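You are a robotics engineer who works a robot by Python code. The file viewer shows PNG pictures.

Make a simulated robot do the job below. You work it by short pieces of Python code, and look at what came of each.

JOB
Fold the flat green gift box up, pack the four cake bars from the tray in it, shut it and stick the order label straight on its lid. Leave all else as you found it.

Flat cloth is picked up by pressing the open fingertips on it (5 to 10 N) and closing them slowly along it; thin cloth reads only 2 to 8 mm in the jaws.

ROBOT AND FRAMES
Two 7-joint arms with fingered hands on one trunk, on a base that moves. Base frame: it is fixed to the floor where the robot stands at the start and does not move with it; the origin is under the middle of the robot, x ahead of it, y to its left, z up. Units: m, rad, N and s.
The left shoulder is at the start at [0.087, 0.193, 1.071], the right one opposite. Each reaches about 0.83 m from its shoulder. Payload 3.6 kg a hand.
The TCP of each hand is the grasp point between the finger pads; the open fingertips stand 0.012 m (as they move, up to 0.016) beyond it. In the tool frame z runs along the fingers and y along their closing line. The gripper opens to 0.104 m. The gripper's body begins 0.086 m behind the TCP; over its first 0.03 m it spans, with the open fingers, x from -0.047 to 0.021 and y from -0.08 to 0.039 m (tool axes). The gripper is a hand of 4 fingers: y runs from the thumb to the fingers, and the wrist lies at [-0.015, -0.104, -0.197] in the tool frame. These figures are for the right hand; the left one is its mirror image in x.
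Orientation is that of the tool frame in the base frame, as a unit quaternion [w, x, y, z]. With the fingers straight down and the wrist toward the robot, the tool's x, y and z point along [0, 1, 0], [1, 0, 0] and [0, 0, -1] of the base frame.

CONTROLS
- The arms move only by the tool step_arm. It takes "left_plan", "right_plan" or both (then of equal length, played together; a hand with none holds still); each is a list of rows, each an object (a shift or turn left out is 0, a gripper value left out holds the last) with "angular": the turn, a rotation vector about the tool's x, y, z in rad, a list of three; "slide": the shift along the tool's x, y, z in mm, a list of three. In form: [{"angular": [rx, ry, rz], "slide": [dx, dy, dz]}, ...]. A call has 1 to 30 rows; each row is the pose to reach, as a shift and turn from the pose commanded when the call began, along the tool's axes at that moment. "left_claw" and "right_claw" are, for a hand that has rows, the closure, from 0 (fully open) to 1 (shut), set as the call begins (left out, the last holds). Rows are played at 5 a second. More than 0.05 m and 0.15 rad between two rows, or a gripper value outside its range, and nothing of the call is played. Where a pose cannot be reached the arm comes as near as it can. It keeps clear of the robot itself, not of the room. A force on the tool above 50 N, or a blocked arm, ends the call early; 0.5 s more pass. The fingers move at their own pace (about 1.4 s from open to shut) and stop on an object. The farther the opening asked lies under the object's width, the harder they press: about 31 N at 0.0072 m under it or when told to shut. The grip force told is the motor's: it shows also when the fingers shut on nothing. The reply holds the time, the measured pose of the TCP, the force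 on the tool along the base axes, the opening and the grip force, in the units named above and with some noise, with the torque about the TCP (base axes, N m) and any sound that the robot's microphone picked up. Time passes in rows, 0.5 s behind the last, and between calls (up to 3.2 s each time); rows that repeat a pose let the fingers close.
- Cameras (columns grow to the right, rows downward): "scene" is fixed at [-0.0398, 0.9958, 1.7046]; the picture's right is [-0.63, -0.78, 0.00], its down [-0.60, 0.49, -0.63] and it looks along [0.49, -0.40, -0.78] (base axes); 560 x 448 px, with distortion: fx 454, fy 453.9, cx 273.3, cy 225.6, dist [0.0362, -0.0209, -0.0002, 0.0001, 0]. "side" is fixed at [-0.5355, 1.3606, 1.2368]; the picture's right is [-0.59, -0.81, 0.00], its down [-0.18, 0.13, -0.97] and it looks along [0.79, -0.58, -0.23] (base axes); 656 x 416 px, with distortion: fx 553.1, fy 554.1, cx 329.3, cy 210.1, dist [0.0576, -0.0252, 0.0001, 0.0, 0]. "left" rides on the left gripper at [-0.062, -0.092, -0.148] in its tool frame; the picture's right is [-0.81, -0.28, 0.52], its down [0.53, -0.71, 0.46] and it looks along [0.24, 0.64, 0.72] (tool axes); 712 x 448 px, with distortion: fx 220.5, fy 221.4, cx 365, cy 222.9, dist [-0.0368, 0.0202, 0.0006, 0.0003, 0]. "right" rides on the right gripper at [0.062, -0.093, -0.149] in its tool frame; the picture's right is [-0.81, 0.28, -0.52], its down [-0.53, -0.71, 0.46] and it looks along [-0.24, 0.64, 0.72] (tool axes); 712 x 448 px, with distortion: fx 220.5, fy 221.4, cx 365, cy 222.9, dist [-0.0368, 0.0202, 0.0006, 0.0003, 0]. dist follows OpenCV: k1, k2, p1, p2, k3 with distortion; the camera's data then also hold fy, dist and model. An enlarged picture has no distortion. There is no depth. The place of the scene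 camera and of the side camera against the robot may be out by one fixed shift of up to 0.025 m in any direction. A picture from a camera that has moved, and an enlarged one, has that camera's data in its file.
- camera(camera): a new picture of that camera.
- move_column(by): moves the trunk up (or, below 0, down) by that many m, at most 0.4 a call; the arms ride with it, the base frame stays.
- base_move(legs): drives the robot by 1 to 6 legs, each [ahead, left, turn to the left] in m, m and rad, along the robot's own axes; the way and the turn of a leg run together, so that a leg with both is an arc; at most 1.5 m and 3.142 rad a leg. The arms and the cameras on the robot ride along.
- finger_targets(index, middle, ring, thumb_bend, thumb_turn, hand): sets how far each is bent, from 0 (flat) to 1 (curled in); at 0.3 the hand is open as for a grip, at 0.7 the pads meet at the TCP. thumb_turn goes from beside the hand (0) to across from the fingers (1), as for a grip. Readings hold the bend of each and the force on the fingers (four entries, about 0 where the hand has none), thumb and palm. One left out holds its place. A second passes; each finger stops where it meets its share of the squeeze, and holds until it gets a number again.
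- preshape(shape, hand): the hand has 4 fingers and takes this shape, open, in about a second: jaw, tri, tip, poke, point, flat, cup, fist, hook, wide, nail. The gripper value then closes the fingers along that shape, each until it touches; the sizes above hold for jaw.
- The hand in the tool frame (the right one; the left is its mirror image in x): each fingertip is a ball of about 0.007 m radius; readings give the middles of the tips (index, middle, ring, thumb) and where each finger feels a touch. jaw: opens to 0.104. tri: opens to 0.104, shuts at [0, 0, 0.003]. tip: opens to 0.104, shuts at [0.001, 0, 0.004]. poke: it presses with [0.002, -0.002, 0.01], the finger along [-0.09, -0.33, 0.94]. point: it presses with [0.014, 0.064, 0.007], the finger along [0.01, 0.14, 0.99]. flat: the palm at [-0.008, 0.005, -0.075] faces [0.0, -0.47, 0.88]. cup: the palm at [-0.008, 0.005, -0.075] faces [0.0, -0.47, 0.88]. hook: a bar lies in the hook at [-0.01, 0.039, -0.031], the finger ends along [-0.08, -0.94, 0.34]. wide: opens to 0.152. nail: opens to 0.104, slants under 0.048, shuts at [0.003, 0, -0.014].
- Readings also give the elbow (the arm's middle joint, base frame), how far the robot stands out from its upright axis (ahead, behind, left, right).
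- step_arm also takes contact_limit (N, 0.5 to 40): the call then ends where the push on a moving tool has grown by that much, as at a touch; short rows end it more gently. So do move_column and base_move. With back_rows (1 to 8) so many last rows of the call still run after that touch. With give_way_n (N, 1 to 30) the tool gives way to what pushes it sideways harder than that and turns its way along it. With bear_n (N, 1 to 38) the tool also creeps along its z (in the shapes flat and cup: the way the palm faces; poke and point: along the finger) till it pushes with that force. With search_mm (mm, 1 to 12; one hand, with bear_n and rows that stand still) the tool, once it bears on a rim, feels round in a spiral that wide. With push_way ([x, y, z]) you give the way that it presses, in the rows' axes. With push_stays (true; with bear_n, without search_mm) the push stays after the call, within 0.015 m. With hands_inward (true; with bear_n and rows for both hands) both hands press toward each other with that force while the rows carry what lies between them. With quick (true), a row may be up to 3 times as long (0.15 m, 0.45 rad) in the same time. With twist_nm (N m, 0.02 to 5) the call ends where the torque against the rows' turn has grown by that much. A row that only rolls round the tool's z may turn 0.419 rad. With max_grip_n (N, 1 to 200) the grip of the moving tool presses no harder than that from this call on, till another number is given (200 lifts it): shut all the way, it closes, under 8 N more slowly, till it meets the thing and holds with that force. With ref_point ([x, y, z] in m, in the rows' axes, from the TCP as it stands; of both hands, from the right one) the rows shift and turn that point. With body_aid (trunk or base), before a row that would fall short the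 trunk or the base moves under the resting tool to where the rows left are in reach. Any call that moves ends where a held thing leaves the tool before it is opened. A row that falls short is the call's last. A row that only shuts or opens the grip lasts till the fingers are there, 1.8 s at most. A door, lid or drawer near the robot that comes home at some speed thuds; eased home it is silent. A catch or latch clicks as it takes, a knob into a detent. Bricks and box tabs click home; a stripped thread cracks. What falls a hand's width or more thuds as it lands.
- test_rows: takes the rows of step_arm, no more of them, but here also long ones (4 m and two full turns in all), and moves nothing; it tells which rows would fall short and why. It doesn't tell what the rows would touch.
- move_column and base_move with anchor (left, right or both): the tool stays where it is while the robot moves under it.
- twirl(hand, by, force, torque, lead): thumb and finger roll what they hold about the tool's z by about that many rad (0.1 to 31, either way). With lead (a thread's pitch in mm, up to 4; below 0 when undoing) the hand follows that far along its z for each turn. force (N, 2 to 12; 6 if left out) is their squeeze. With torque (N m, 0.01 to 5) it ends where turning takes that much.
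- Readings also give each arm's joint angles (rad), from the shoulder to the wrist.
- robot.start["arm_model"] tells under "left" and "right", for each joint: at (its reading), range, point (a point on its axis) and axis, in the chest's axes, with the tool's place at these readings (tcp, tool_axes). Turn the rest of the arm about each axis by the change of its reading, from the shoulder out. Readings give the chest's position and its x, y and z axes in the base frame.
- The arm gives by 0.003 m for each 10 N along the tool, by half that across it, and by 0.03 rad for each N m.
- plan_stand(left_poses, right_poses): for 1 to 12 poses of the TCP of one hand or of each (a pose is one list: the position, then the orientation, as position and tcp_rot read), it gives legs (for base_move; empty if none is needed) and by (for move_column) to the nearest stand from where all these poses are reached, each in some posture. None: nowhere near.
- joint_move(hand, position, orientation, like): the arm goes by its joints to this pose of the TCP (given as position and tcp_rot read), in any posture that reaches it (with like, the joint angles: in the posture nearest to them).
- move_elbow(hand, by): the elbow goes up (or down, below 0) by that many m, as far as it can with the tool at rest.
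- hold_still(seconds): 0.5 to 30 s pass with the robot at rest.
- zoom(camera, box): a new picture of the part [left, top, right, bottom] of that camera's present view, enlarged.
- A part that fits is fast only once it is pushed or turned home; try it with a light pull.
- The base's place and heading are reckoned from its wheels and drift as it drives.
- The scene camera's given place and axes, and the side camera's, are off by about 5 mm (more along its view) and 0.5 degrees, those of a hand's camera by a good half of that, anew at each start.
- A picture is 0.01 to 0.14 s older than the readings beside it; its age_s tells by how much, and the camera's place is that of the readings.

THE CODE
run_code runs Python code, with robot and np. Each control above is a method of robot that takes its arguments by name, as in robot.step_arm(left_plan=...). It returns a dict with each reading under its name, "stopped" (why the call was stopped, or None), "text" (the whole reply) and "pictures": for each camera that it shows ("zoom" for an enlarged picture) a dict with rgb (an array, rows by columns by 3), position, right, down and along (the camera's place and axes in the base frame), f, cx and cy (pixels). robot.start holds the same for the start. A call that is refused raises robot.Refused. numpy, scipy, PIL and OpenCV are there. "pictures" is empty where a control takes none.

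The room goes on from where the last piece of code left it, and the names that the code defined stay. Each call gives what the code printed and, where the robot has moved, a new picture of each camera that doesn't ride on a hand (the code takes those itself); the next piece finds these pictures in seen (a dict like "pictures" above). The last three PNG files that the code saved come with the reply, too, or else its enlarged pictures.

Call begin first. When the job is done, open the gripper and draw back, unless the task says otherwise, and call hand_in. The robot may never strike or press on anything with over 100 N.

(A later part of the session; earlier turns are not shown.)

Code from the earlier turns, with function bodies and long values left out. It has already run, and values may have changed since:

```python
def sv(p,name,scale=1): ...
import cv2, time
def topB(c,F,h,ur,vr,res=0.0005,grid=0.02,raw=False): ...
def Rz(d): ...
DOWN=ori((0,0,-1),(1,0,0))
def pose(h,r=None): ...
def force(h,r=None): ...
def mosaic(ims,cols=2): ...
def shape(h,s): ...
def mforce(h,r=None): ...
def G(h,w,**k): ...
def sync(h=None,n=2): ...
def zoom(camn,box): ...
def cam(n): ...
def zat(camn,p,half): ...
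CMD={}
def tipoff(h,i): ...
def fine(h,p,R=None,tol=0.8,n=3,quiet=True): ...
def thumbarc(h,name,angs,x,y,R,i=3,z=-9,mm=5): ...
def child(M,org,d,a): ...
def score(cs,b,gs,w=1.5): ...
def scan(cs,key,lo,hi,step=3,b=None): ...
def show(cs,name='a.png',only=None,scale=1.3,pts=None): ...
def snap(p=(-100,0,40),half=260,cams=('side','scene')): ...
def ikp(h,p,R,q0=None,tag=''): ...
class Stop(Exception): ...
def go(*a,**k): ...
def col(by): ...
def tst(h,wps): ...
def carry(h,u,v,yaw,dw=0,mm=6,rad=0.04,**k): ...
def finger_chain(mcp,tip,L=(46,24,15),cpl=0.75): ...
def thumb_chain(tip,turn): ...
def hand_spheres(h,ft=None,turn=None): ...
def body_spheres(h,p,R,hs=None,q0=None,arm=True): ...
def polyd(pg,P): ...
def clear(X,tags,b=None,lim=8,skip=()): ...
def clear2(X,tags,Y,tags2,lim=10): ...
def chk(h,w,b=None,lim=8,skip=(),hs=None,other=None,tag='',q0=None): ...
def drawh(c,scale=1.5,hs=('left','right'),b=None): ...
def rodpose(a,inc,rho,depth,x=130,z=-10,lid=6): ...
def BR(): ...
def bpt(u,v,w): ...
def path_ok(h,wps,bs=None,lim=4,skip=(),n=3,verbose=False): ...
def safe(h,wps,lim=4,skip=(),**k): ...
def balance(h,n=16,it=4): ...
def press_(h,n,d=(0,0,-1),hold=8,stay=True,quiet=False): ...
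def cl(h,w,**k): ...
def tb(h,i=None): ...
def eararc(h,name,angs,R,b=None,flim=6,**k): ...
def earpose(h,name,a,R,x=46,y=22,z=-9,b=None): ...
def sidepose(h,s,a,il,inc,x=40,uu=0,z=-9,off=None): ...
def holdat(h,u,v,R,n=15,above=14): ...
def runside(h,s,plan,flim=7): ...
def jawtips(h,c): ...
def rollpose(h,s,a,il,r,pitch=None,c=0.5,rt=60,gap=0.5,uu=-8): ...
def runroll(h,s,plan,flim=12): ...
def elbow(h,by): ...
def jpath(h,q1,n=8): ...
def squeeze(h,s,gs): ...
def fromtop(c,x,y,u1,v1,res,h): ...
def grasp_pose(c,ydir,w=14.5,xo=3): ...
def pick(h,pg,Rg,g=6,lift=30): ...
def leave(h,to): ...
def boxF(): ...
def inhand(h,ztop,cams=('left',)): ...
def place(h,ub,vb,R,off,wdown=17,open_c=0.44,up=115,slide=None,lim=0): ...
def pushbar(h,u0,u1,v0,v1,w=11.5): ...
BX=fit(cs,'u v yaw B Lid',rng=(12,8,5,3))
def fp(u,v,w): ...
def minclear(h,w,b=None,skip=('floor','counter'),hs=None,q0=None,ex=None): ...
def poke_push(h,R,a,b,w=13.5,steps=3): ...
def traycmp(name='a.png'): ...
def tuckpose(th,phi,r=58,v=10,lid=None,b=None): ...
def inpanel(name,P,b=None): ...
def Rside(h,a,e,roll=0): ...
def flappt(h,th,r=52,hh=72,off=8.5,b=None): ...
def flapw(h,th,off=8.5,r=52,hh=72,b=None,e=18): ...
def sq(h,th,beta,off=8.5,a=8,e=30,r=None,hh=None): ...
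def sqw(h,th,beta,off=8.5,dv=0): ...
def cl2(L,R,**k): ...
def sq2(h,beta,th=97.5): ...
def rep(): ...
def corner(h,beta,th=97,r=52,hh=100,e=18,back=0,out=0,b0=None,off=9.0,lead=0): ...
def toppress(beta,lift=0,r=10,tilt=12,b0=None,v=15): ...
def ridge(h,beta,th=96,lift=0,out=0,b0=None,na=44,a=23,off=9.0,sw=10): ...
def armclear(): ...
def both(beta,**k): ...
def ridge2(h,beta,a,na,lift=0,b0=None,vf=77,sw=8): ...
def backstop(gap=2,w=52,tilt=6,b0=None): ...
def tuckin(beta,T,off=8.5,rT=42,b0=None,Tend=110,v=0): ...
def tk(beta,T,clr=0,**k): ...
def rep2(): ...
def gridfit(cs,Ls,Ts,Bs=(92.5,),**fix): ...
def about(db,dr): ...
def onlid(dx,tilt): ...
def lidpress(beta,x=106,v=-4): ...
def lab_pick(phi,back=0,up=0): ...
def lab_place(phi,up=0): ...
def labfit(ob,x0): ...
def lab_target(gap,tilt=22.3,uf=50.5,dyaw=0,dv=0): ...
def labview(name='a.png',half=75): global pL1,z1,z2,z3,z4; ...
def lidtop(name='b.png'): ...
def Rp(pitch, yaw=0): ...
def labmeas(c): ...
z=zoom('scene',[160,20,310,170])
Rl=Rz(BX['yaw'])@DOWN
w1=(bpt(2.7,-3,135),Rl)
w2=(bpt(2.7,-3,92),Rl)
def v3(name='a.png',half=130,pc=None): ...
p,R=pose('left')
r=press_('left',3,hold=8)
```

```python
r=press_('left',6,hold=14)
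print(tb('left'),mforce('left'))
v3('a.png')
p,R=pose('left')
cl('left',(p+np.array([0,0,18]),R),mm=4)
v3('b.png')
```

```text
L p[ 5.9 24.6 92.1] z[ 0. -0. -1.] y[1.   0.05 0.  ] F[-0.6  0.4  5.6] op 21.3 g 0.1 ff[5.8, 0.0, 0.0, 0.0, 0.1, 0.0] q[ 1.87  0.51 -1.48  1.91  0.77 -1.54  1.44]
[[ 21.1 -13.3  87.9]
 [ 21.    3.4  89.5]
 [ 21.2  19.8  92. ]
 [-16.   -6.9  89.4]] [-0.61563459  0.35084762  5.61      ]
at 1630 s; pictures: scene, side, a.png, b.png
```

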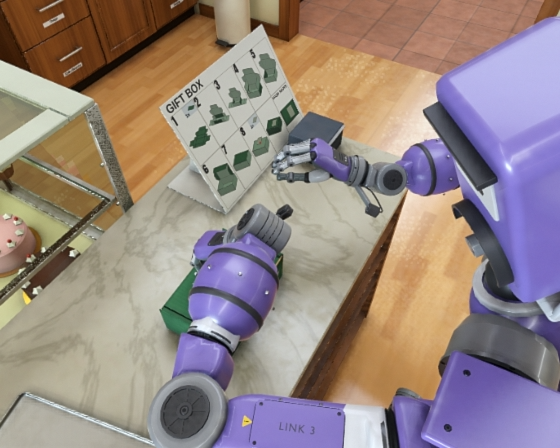

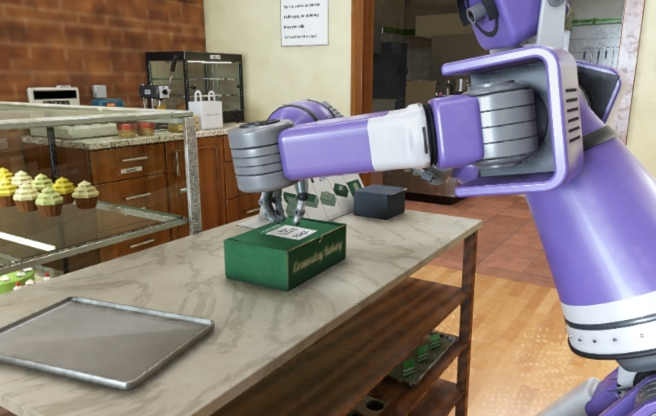

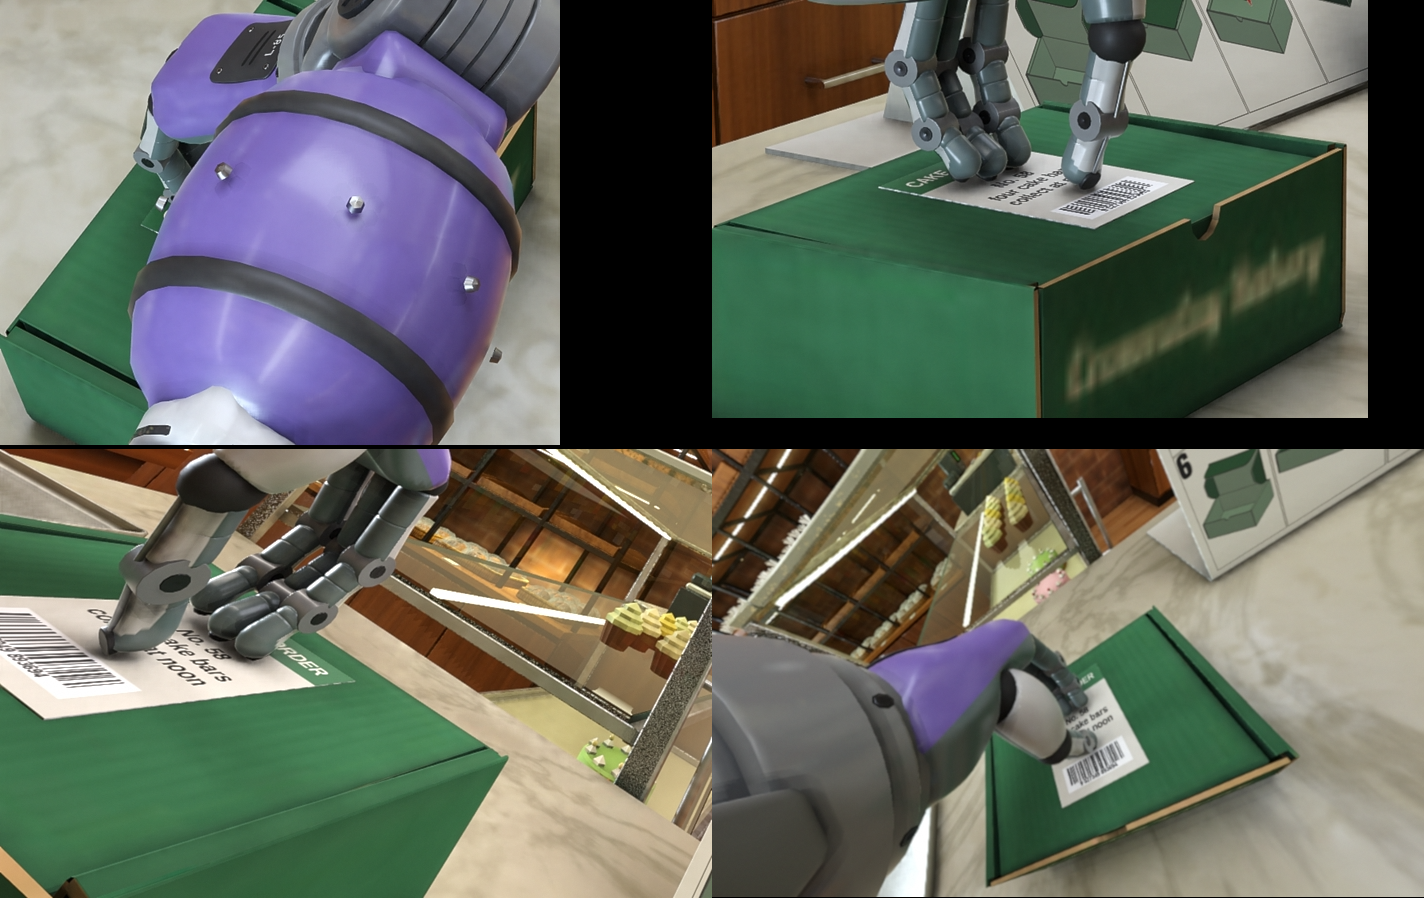

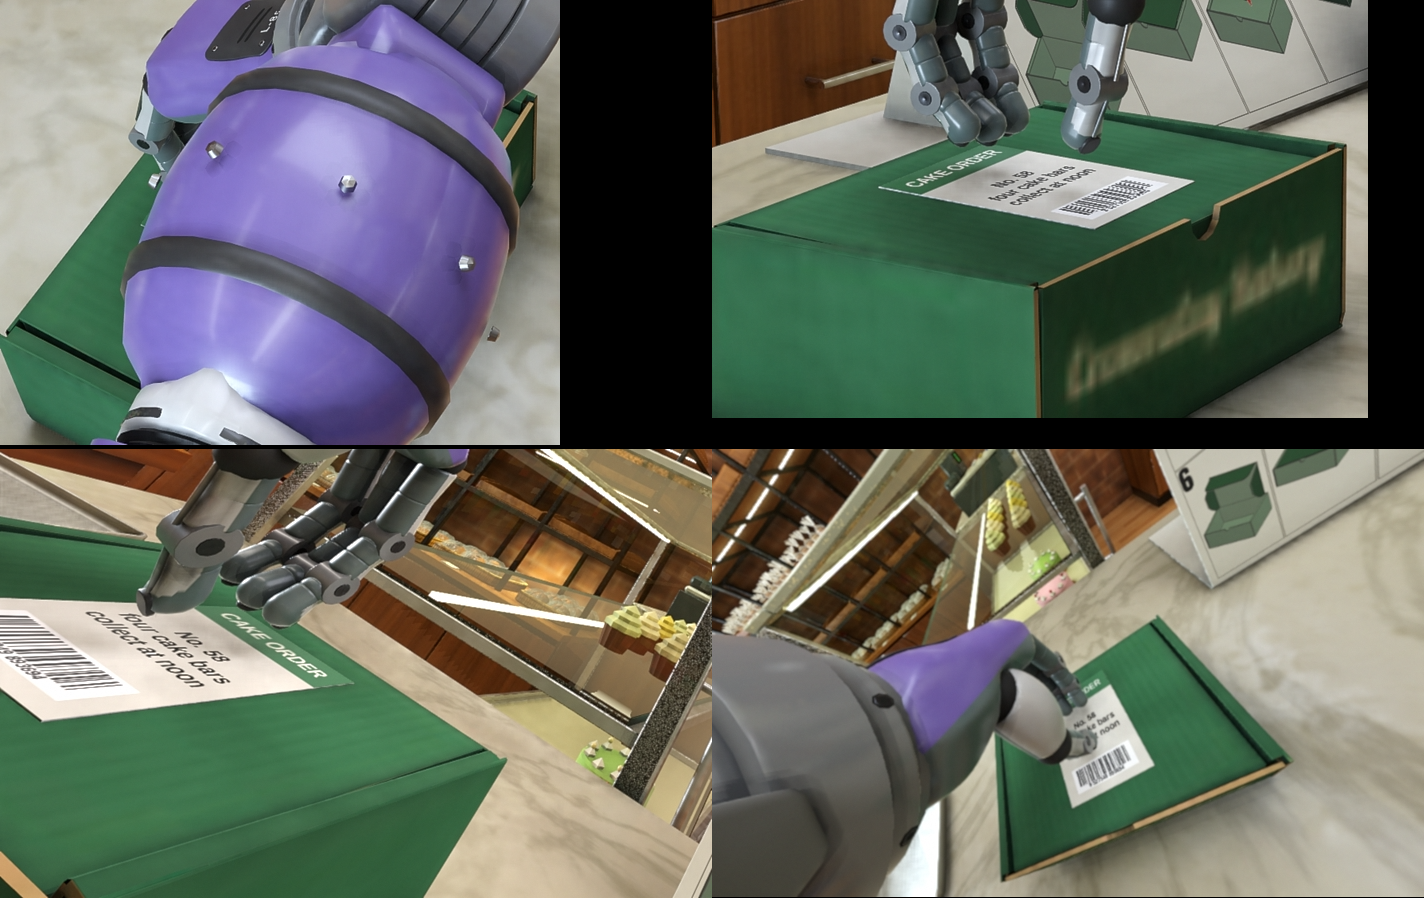

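```python
p,R=pose('left')
cl('left',(p+np.array([0,0,30]),R),mm=15)
shape('left','poke'); sync('left')
print(tb('left'), pose('left')[0])
def poke_at(u,v,n=6,hold=10):
    Rl=Rz(BX['yaw'])@DOWN
    off=Rl@tipoff('left',0)
    fine('left',bpt(u,v,96)-off,Rl,n=2)
    p,R=pose('left')
    r=cl('left',(p+np.array([0,0,-11]),R),mm=2,contact_limit=2.0)
    r=press_('left',n,hold=hold,quiet=True)
    print((u,v),tb('left',0),np.round(mforce('left'),1),r['stopped'])
    p,R=pose('left'); cl('left',(p+np.array([0,0,12]),R),mm=5,hold=0)
print(tipoff('left',0))
v3()
```

```text
[[  2.5  -9.2 132.5]
 [ -1.6   1.3 184. ]
 [ -5.4  17.2 191.4]
 [ -0.5 -13.5 176.8]] [  4.9868581  24.2356694 136.2      ]
[-1.8  0.3  3.7]
at 1634 s; pictures: scene, side, a.png
```

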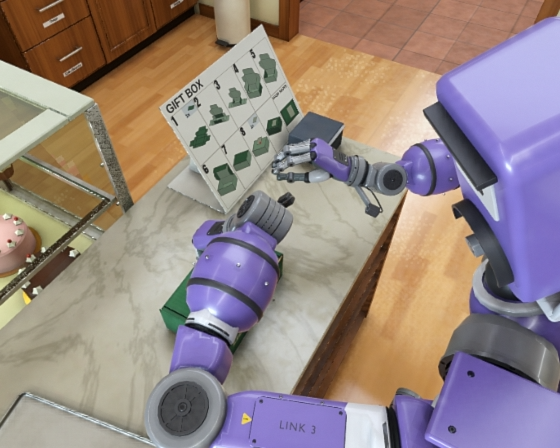

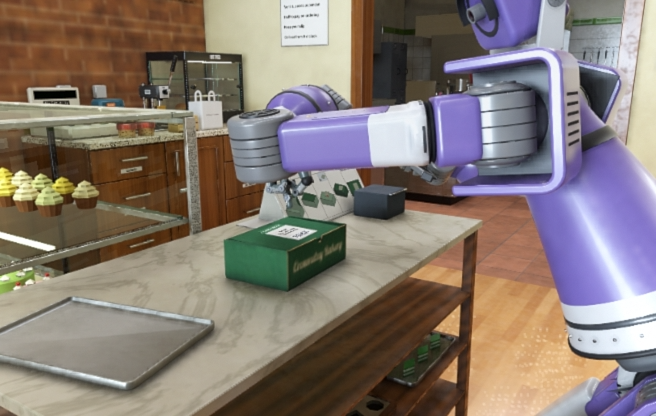

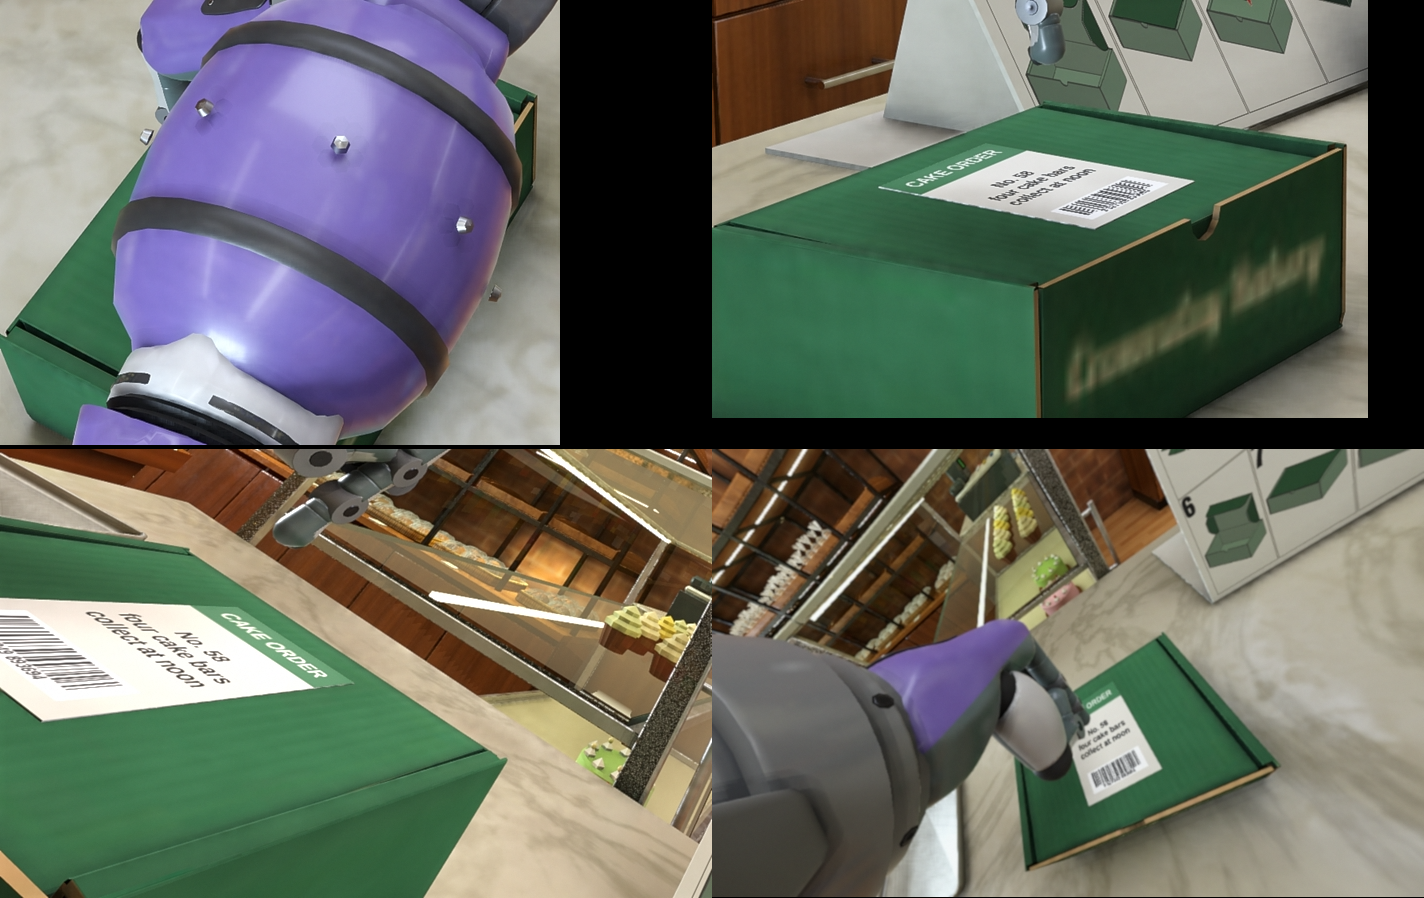

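```python
poke_at(2.7,-3,8,hold=12)
poke_at(38,22,6)
poke_at(39,-26,6)
armclear()
v3()
```

```text
>> stopped in row 8 (left hand): the force on the tool changed by as much as was asked; the commanded pose now lies on the row's line, as far along as th
(2.7, -3) [ 0.3 -5.1 87.2] [-0.2  1.   7.4] None
  >> stopped in row 8 (left hand): the force on the tool changed by as much as was asked; the commanded pose now lies on the row's line, as far along as th
(38, 22) [34.1 21.  89.1] [0.3 0.3 5.5] None
  >> stopped in row 6 (left hand): the force on the tool changed by as much as was asked; the commanded pose now lies on the row's line, as far along as th
(39, -26) [ 37.6 -27.6  88.9] [-0.4  1.1  5.5] None
     [('l', [-167.0, 291.0, 275.0], {}), ('r', [-413.0, -482.0, 216.0], {})]
at 1656 s; pictures: scene, side, a.png
```

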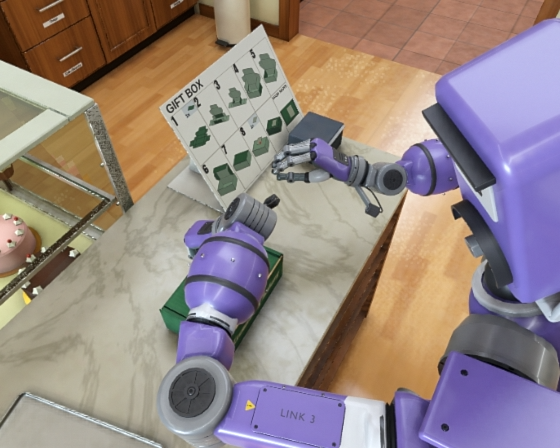

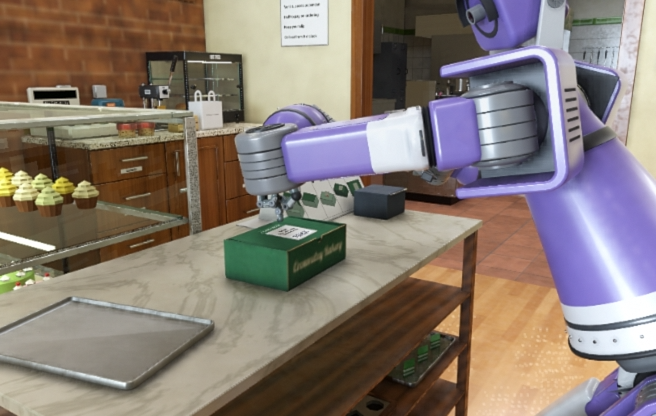

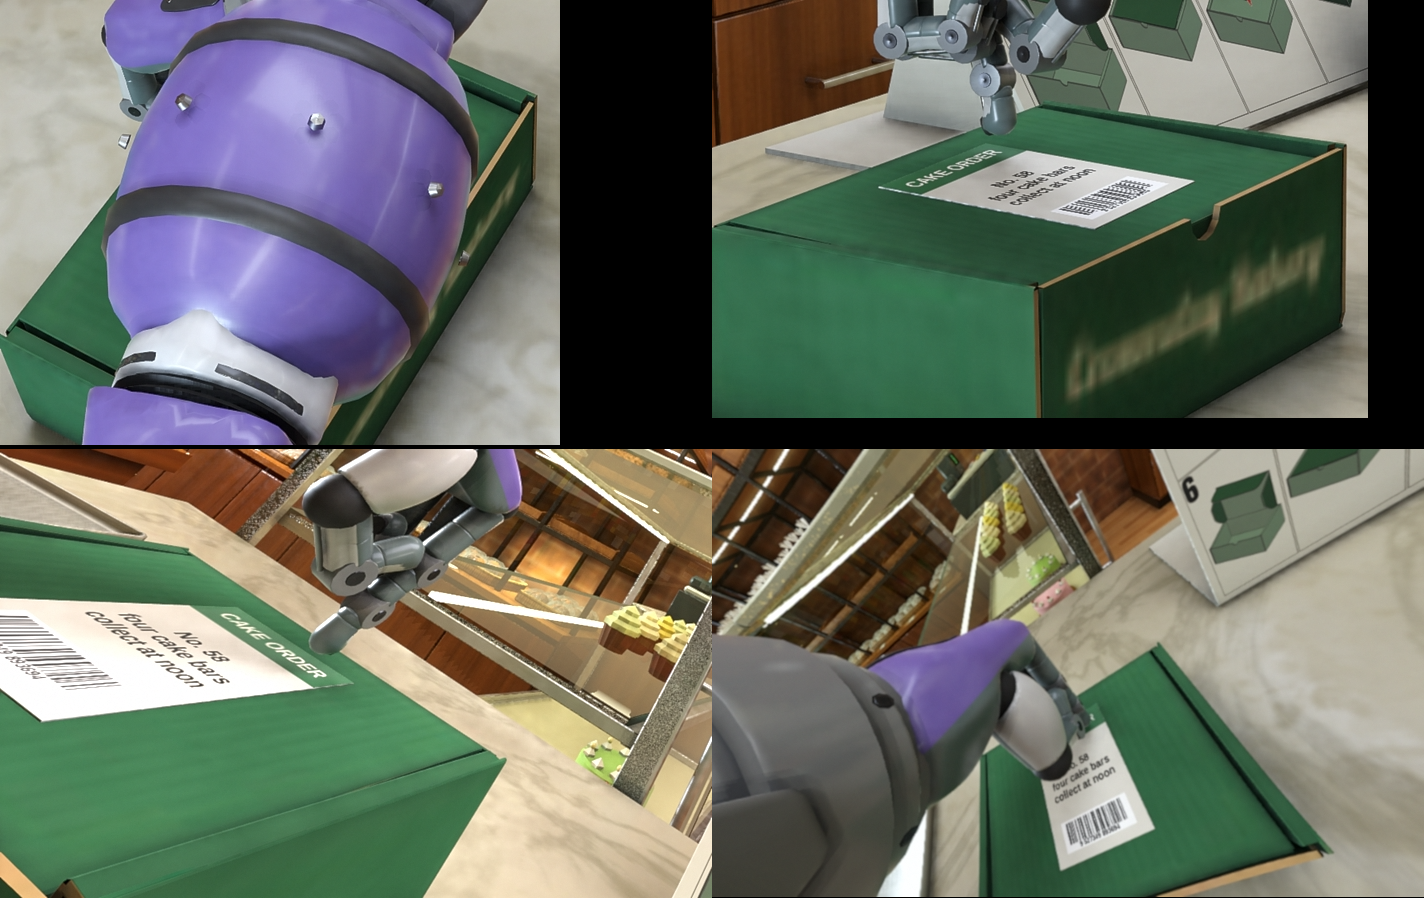

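```python
poke_at(-31,-27,5)
poke_at(-32,21,5)
armclear()
v3()
```

```text
>> stopped in row 7 (left hand): the force on the tool changed by as much as was asked; the commanded pose now lies on the row's line, as far along as th
(-31, -27) [-29.8 -25.5  86.8] [-0.1  0.9  4.8] None
  >> stopped in row 7 (left hand): the force on the tool changed by as much as was asked; the commanded pose now lies on the row's line, as far along as th
(-32, 21) [-32.3  21.9  85.1] [-0.5 -0.2  4.6] None
     [('l', [-193.0, 344.0, 269.0], {}), ('r', [-413.0, -482.0, 216.0], {})]
at 1670 s; pictures: scene, side, a.png
```

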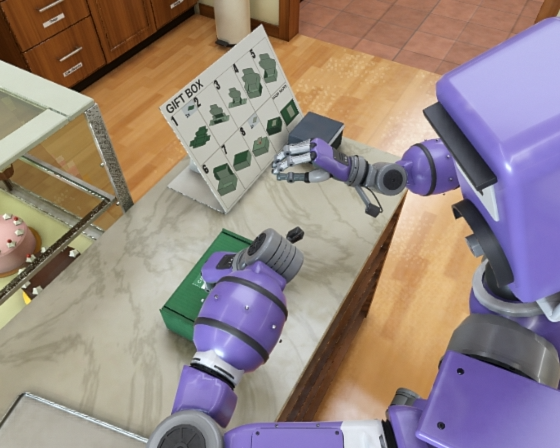

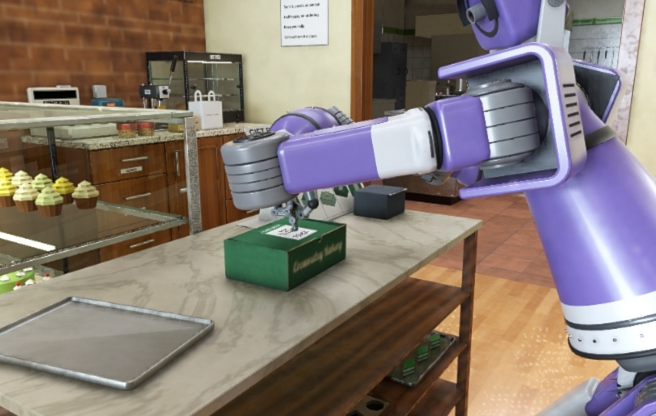

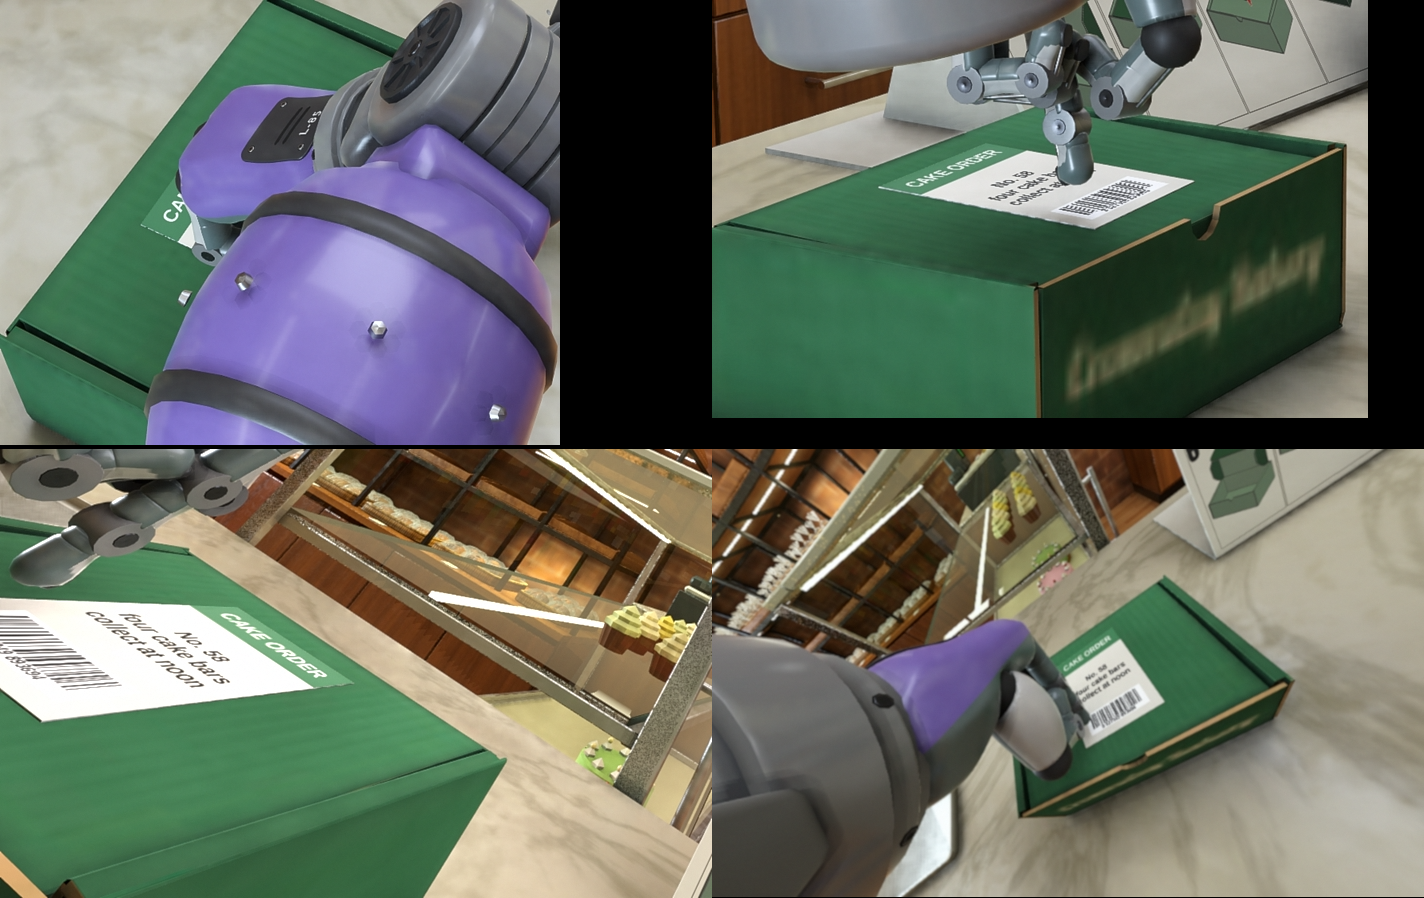

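```python
Rl=Rz(BX['yaw'])@DOWN
off=Rl@tipoff('left',0)
fine('left',bpt(3.5,-3,97)-off,Rl,n=2)
zb=zat('side',bpt(0,0,75),130); zbr=zat('right',bpt(0,0,75),130)
p,R=pose('left')
r=cl('left',(p+np.array([0,0,-12]),R),mm=2,contact_limit=2.0)
r=press_('left',3,hold=6,quiet=True)
print(tb('left',0),np.round(mforce('left'),1))
for k in range(2):
    p,R=pose('left'); CMD['left']=(p,R)
    r=G('left',(p+BR()@np.array([-2.4,2.0,0]),R),mm=0.8,hold=3,bear_n=3,push_stays=True,push_way=[float(x) for x in R.T@np.array([0,0,-1.])],quiet=True)
    print(tb('left',0),np.round(mforce('left'),1))
p,R=pose('left'); cl('left',(p+np.array([0,0,14]),R),mm=5,hold=2)
za=zat('side',bpt(0,0,75),130); zar=zat('right',bpt(0,0,75),130)
def blend(a,b):
    g=lambda c:cv2.cvtColor(c['rgb'],cv2.COLOR_RGB2GRAY)
    return np.dstack([g(a),g(b),g(b)])
sv(blend(zb,za),'a.png',2); sv(blend(zbr,zar),'b.png',2)
```

```text
>> stopped in row 7 (left hand): the force on the tool changed by as much as was asked; the commanded pose now lies on the row's line, as far along as th
[ 4.4 -3.  87.9] [ 0.2 -0.   3.2]
[ 4.1  2.  88.5] [-0.4 -1.4  3.8]
[ 2.3  1.8 87.2] [ 0.4 -0.6  3.2]
at 1680 s; pictures: scene, side, a.png, b.png
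```

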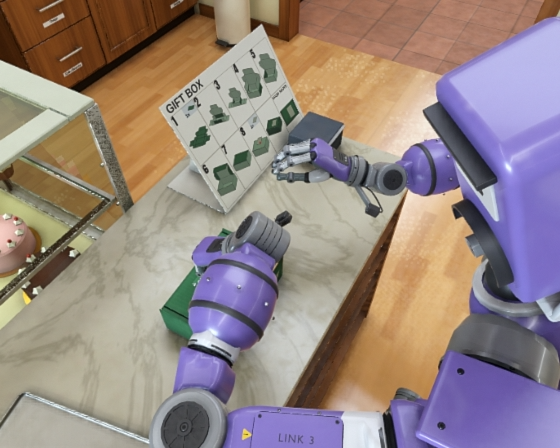

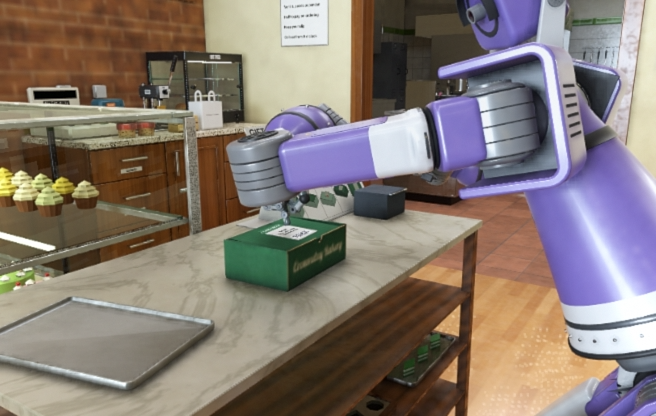

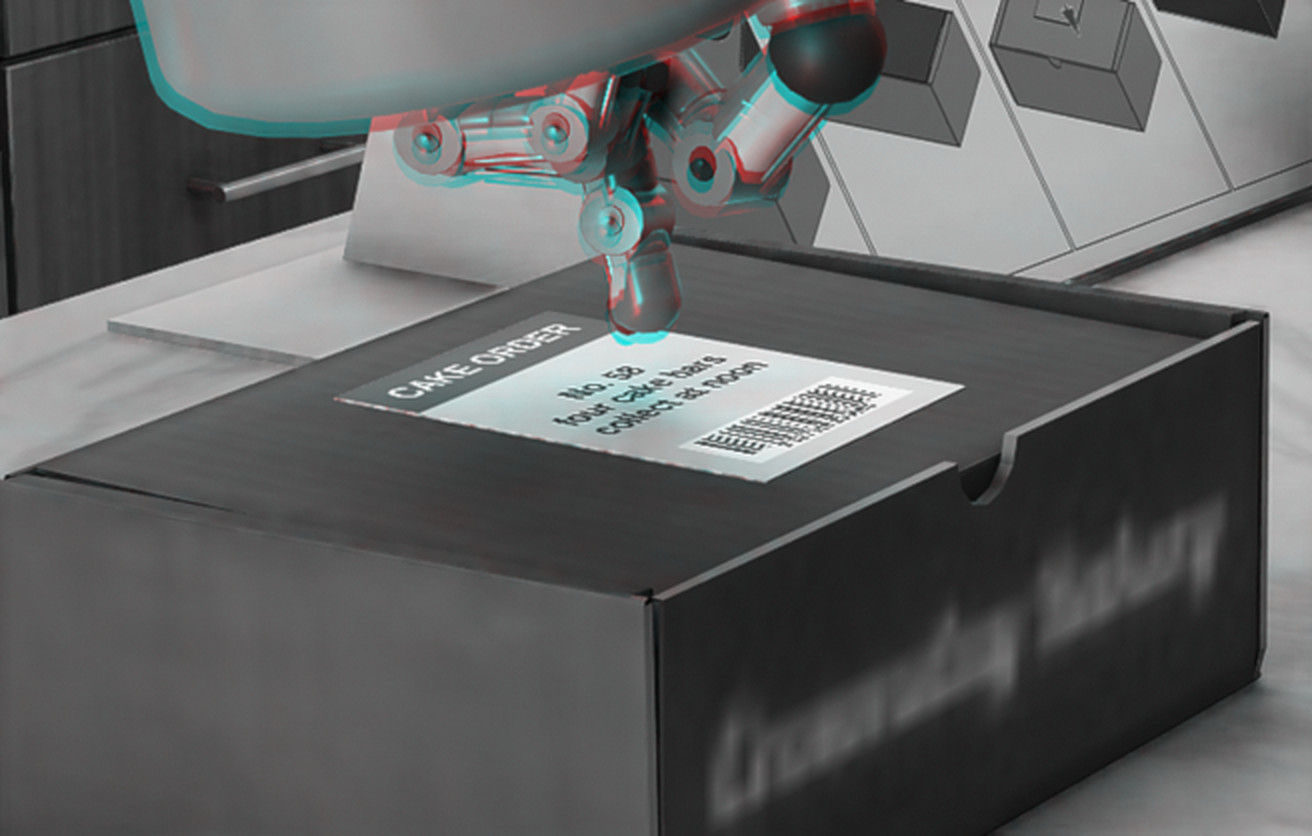

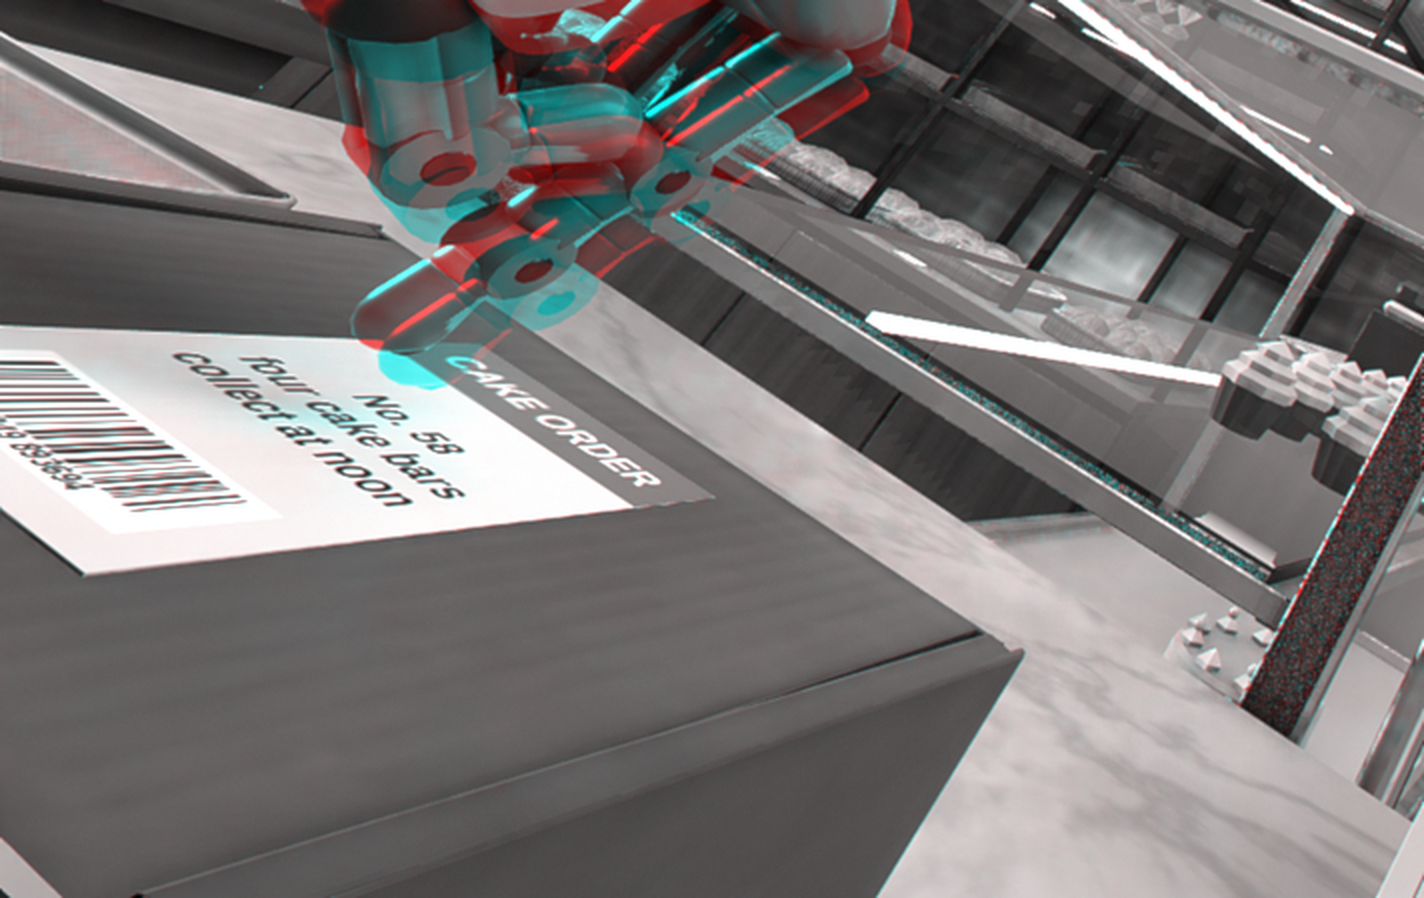

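```python
def stroke(u0,v0,u1,v1,n=4.5):
    Rl=Rz(BX['yaw'])@DOWN; off=Rl@tipoff('left',0)
    fine('left',bpt(u0,v0,97)-off,Rl,n=2)
    p,R=pose('left')
    cl('left',(p+np.array([0,0,-13]),R),mm=2,contact_limit=2.0)
    press_('left',n,hold=5,quiet=True)
    print(tb('left',0),np.round(mforce('left'),1))
    for k in range(2):
        p,R=pose('left'); CMD['left']=(p,R)
        r=G('left',(p+BR()@np.array([(u1-u0)/2,(v1-v0)/2,0]),R),mm=3,hold=1,bear_n=n,push_stays=True,push_way=[float(x) for x in R.T@np.array([0,0,-1.])],quiet=True)
        print(tb('left',0),np.round(force('left'),1))
    p,R=pose('left'); cl('left',(p+np.array([0,0,14]),R),mm=5,hold=1)
stroke(-33,-3,39,-3)
za=zat('side',bpt(0,0,75),130); zar=zat('right',bpt(0,0,75),130)
sv(blend(zb,za),'a.png',2); sv(blend(zbr,zar),'b.png',2)
```

```text
>> stopped in row 7 (left hand): the force on the tool changed by as much as was asked; the commanded pose now lies on the row's line, as far along as th
[-33.3  -2.2  84.8] [0.1 0.9 3.9]
[ 0.9 -3.7 86.7] [-2.6  0.8  6.2]
[31.3 -4.6 87.9] [-0.1 -1.   2.6]
at 1693 s; pictures: scene, side, a.png, b.png
```

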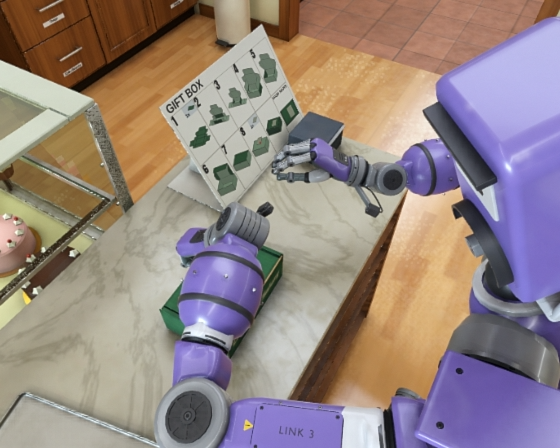

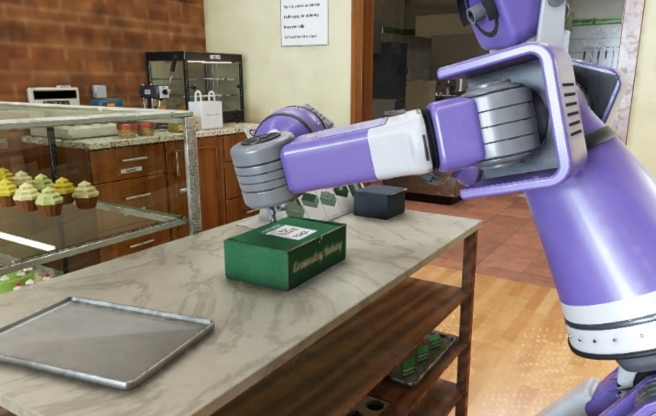

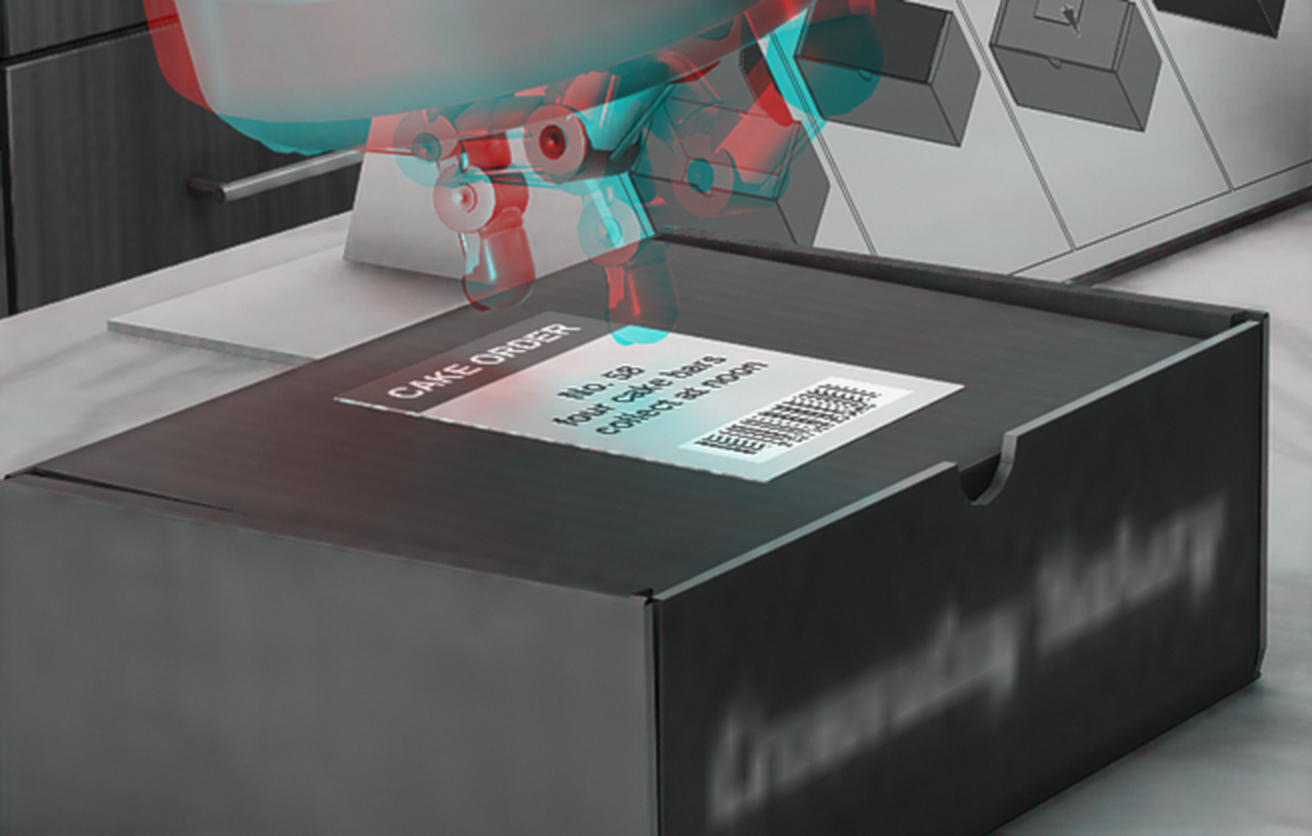

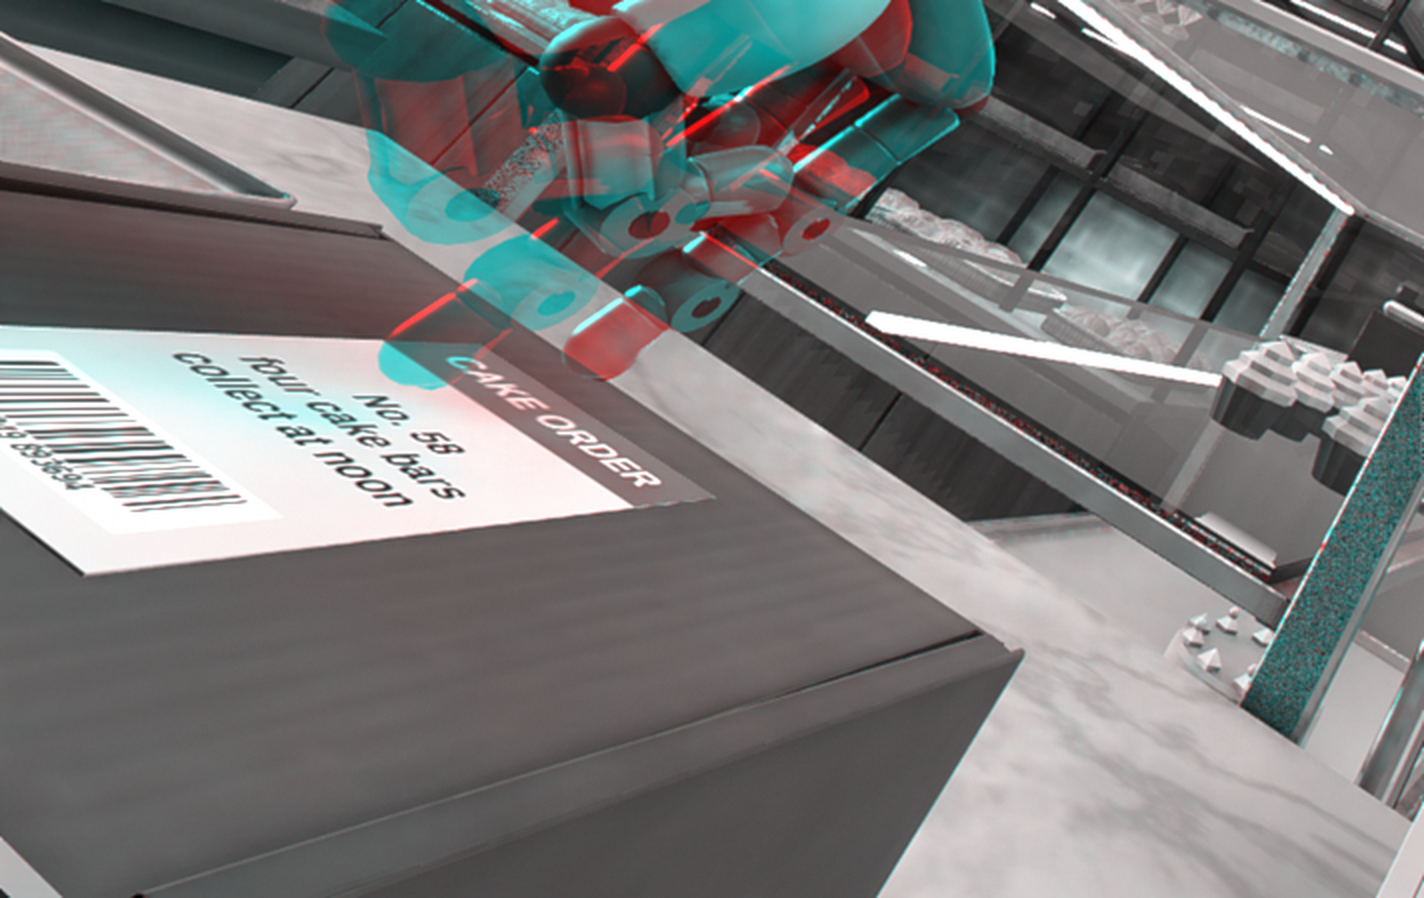

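```python
stroke(-34,-28,44,-26,n=4)
stroke(-35,21,43,23,n=4)
za=zat('side',bpt(0,0,75),130)
sv(blend(zb,za),'a.png',2)
p,R=pose('left')
cl('left',(p+np.array([0,0,50]),R),mm=20)
safe('left',[(np.array([-20,170,190.]),Rz(0)@DOWN),(np.array([-30,330,200.]),DOWN)],mm=25)
armclear()
zs=zat('scene',bpt(0,0,80),150)
t=topB(zs,boxF(),0.080,(-0.09,0.09),(-0.125,0.125),0.00025,grid=0.02); sv(t,'b.png',1)
print(labmeas(zs))
```

```text
>> stopped in row 7 (left hand): the force on the tool changed by as much as was asked; the commanded pose now lies on the row's line, as far along as th
[-33.6 -24.7  86. ] [-0.5  0.6  4.2]
[  0.6 -25.7  87.2] [-0.3  0.1  1.7]
[ 43.7 -23.5  87.5] [-2.8 -0.4  6.7]
  >> stopped in row 8 (left hand): the force on the tool changed by as much as was asked; the commanded pose now lies on the row's line, as far along as th
[-35.6  19.2  86.7] [0.6 0.7 3.6]
[ 4.6 20.9 88.7] [-1.2 -0.5  3. ]
[45.  21.3 88.8] [-1.  -0.4  3.4]
L p[-31.4 331.1 200.2] z[-0.  0. -1.] y[ 1.  0. -0.] F[-0.5 -0.2 -0.2] op 0.0 g 0.0 ff[0.0, 0.1, 0.1, 0.0, 0.0, 0.0] q[ 1.72  1.38 -0.96  2.04  1.25 -1.33  0.65]
     [('l', [-369.0, 490.0, 319.0], {}), ('r', [-413.0, -482.0, 216.0], {})]
{'left': (35.3, 0.93), 'right': (-40.4, 0.76), 'far': (32.8, 1.72), 'near': (-47.6, 1.7)}
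at 1724 s; pictures: scene, side, a.png, b.png
```

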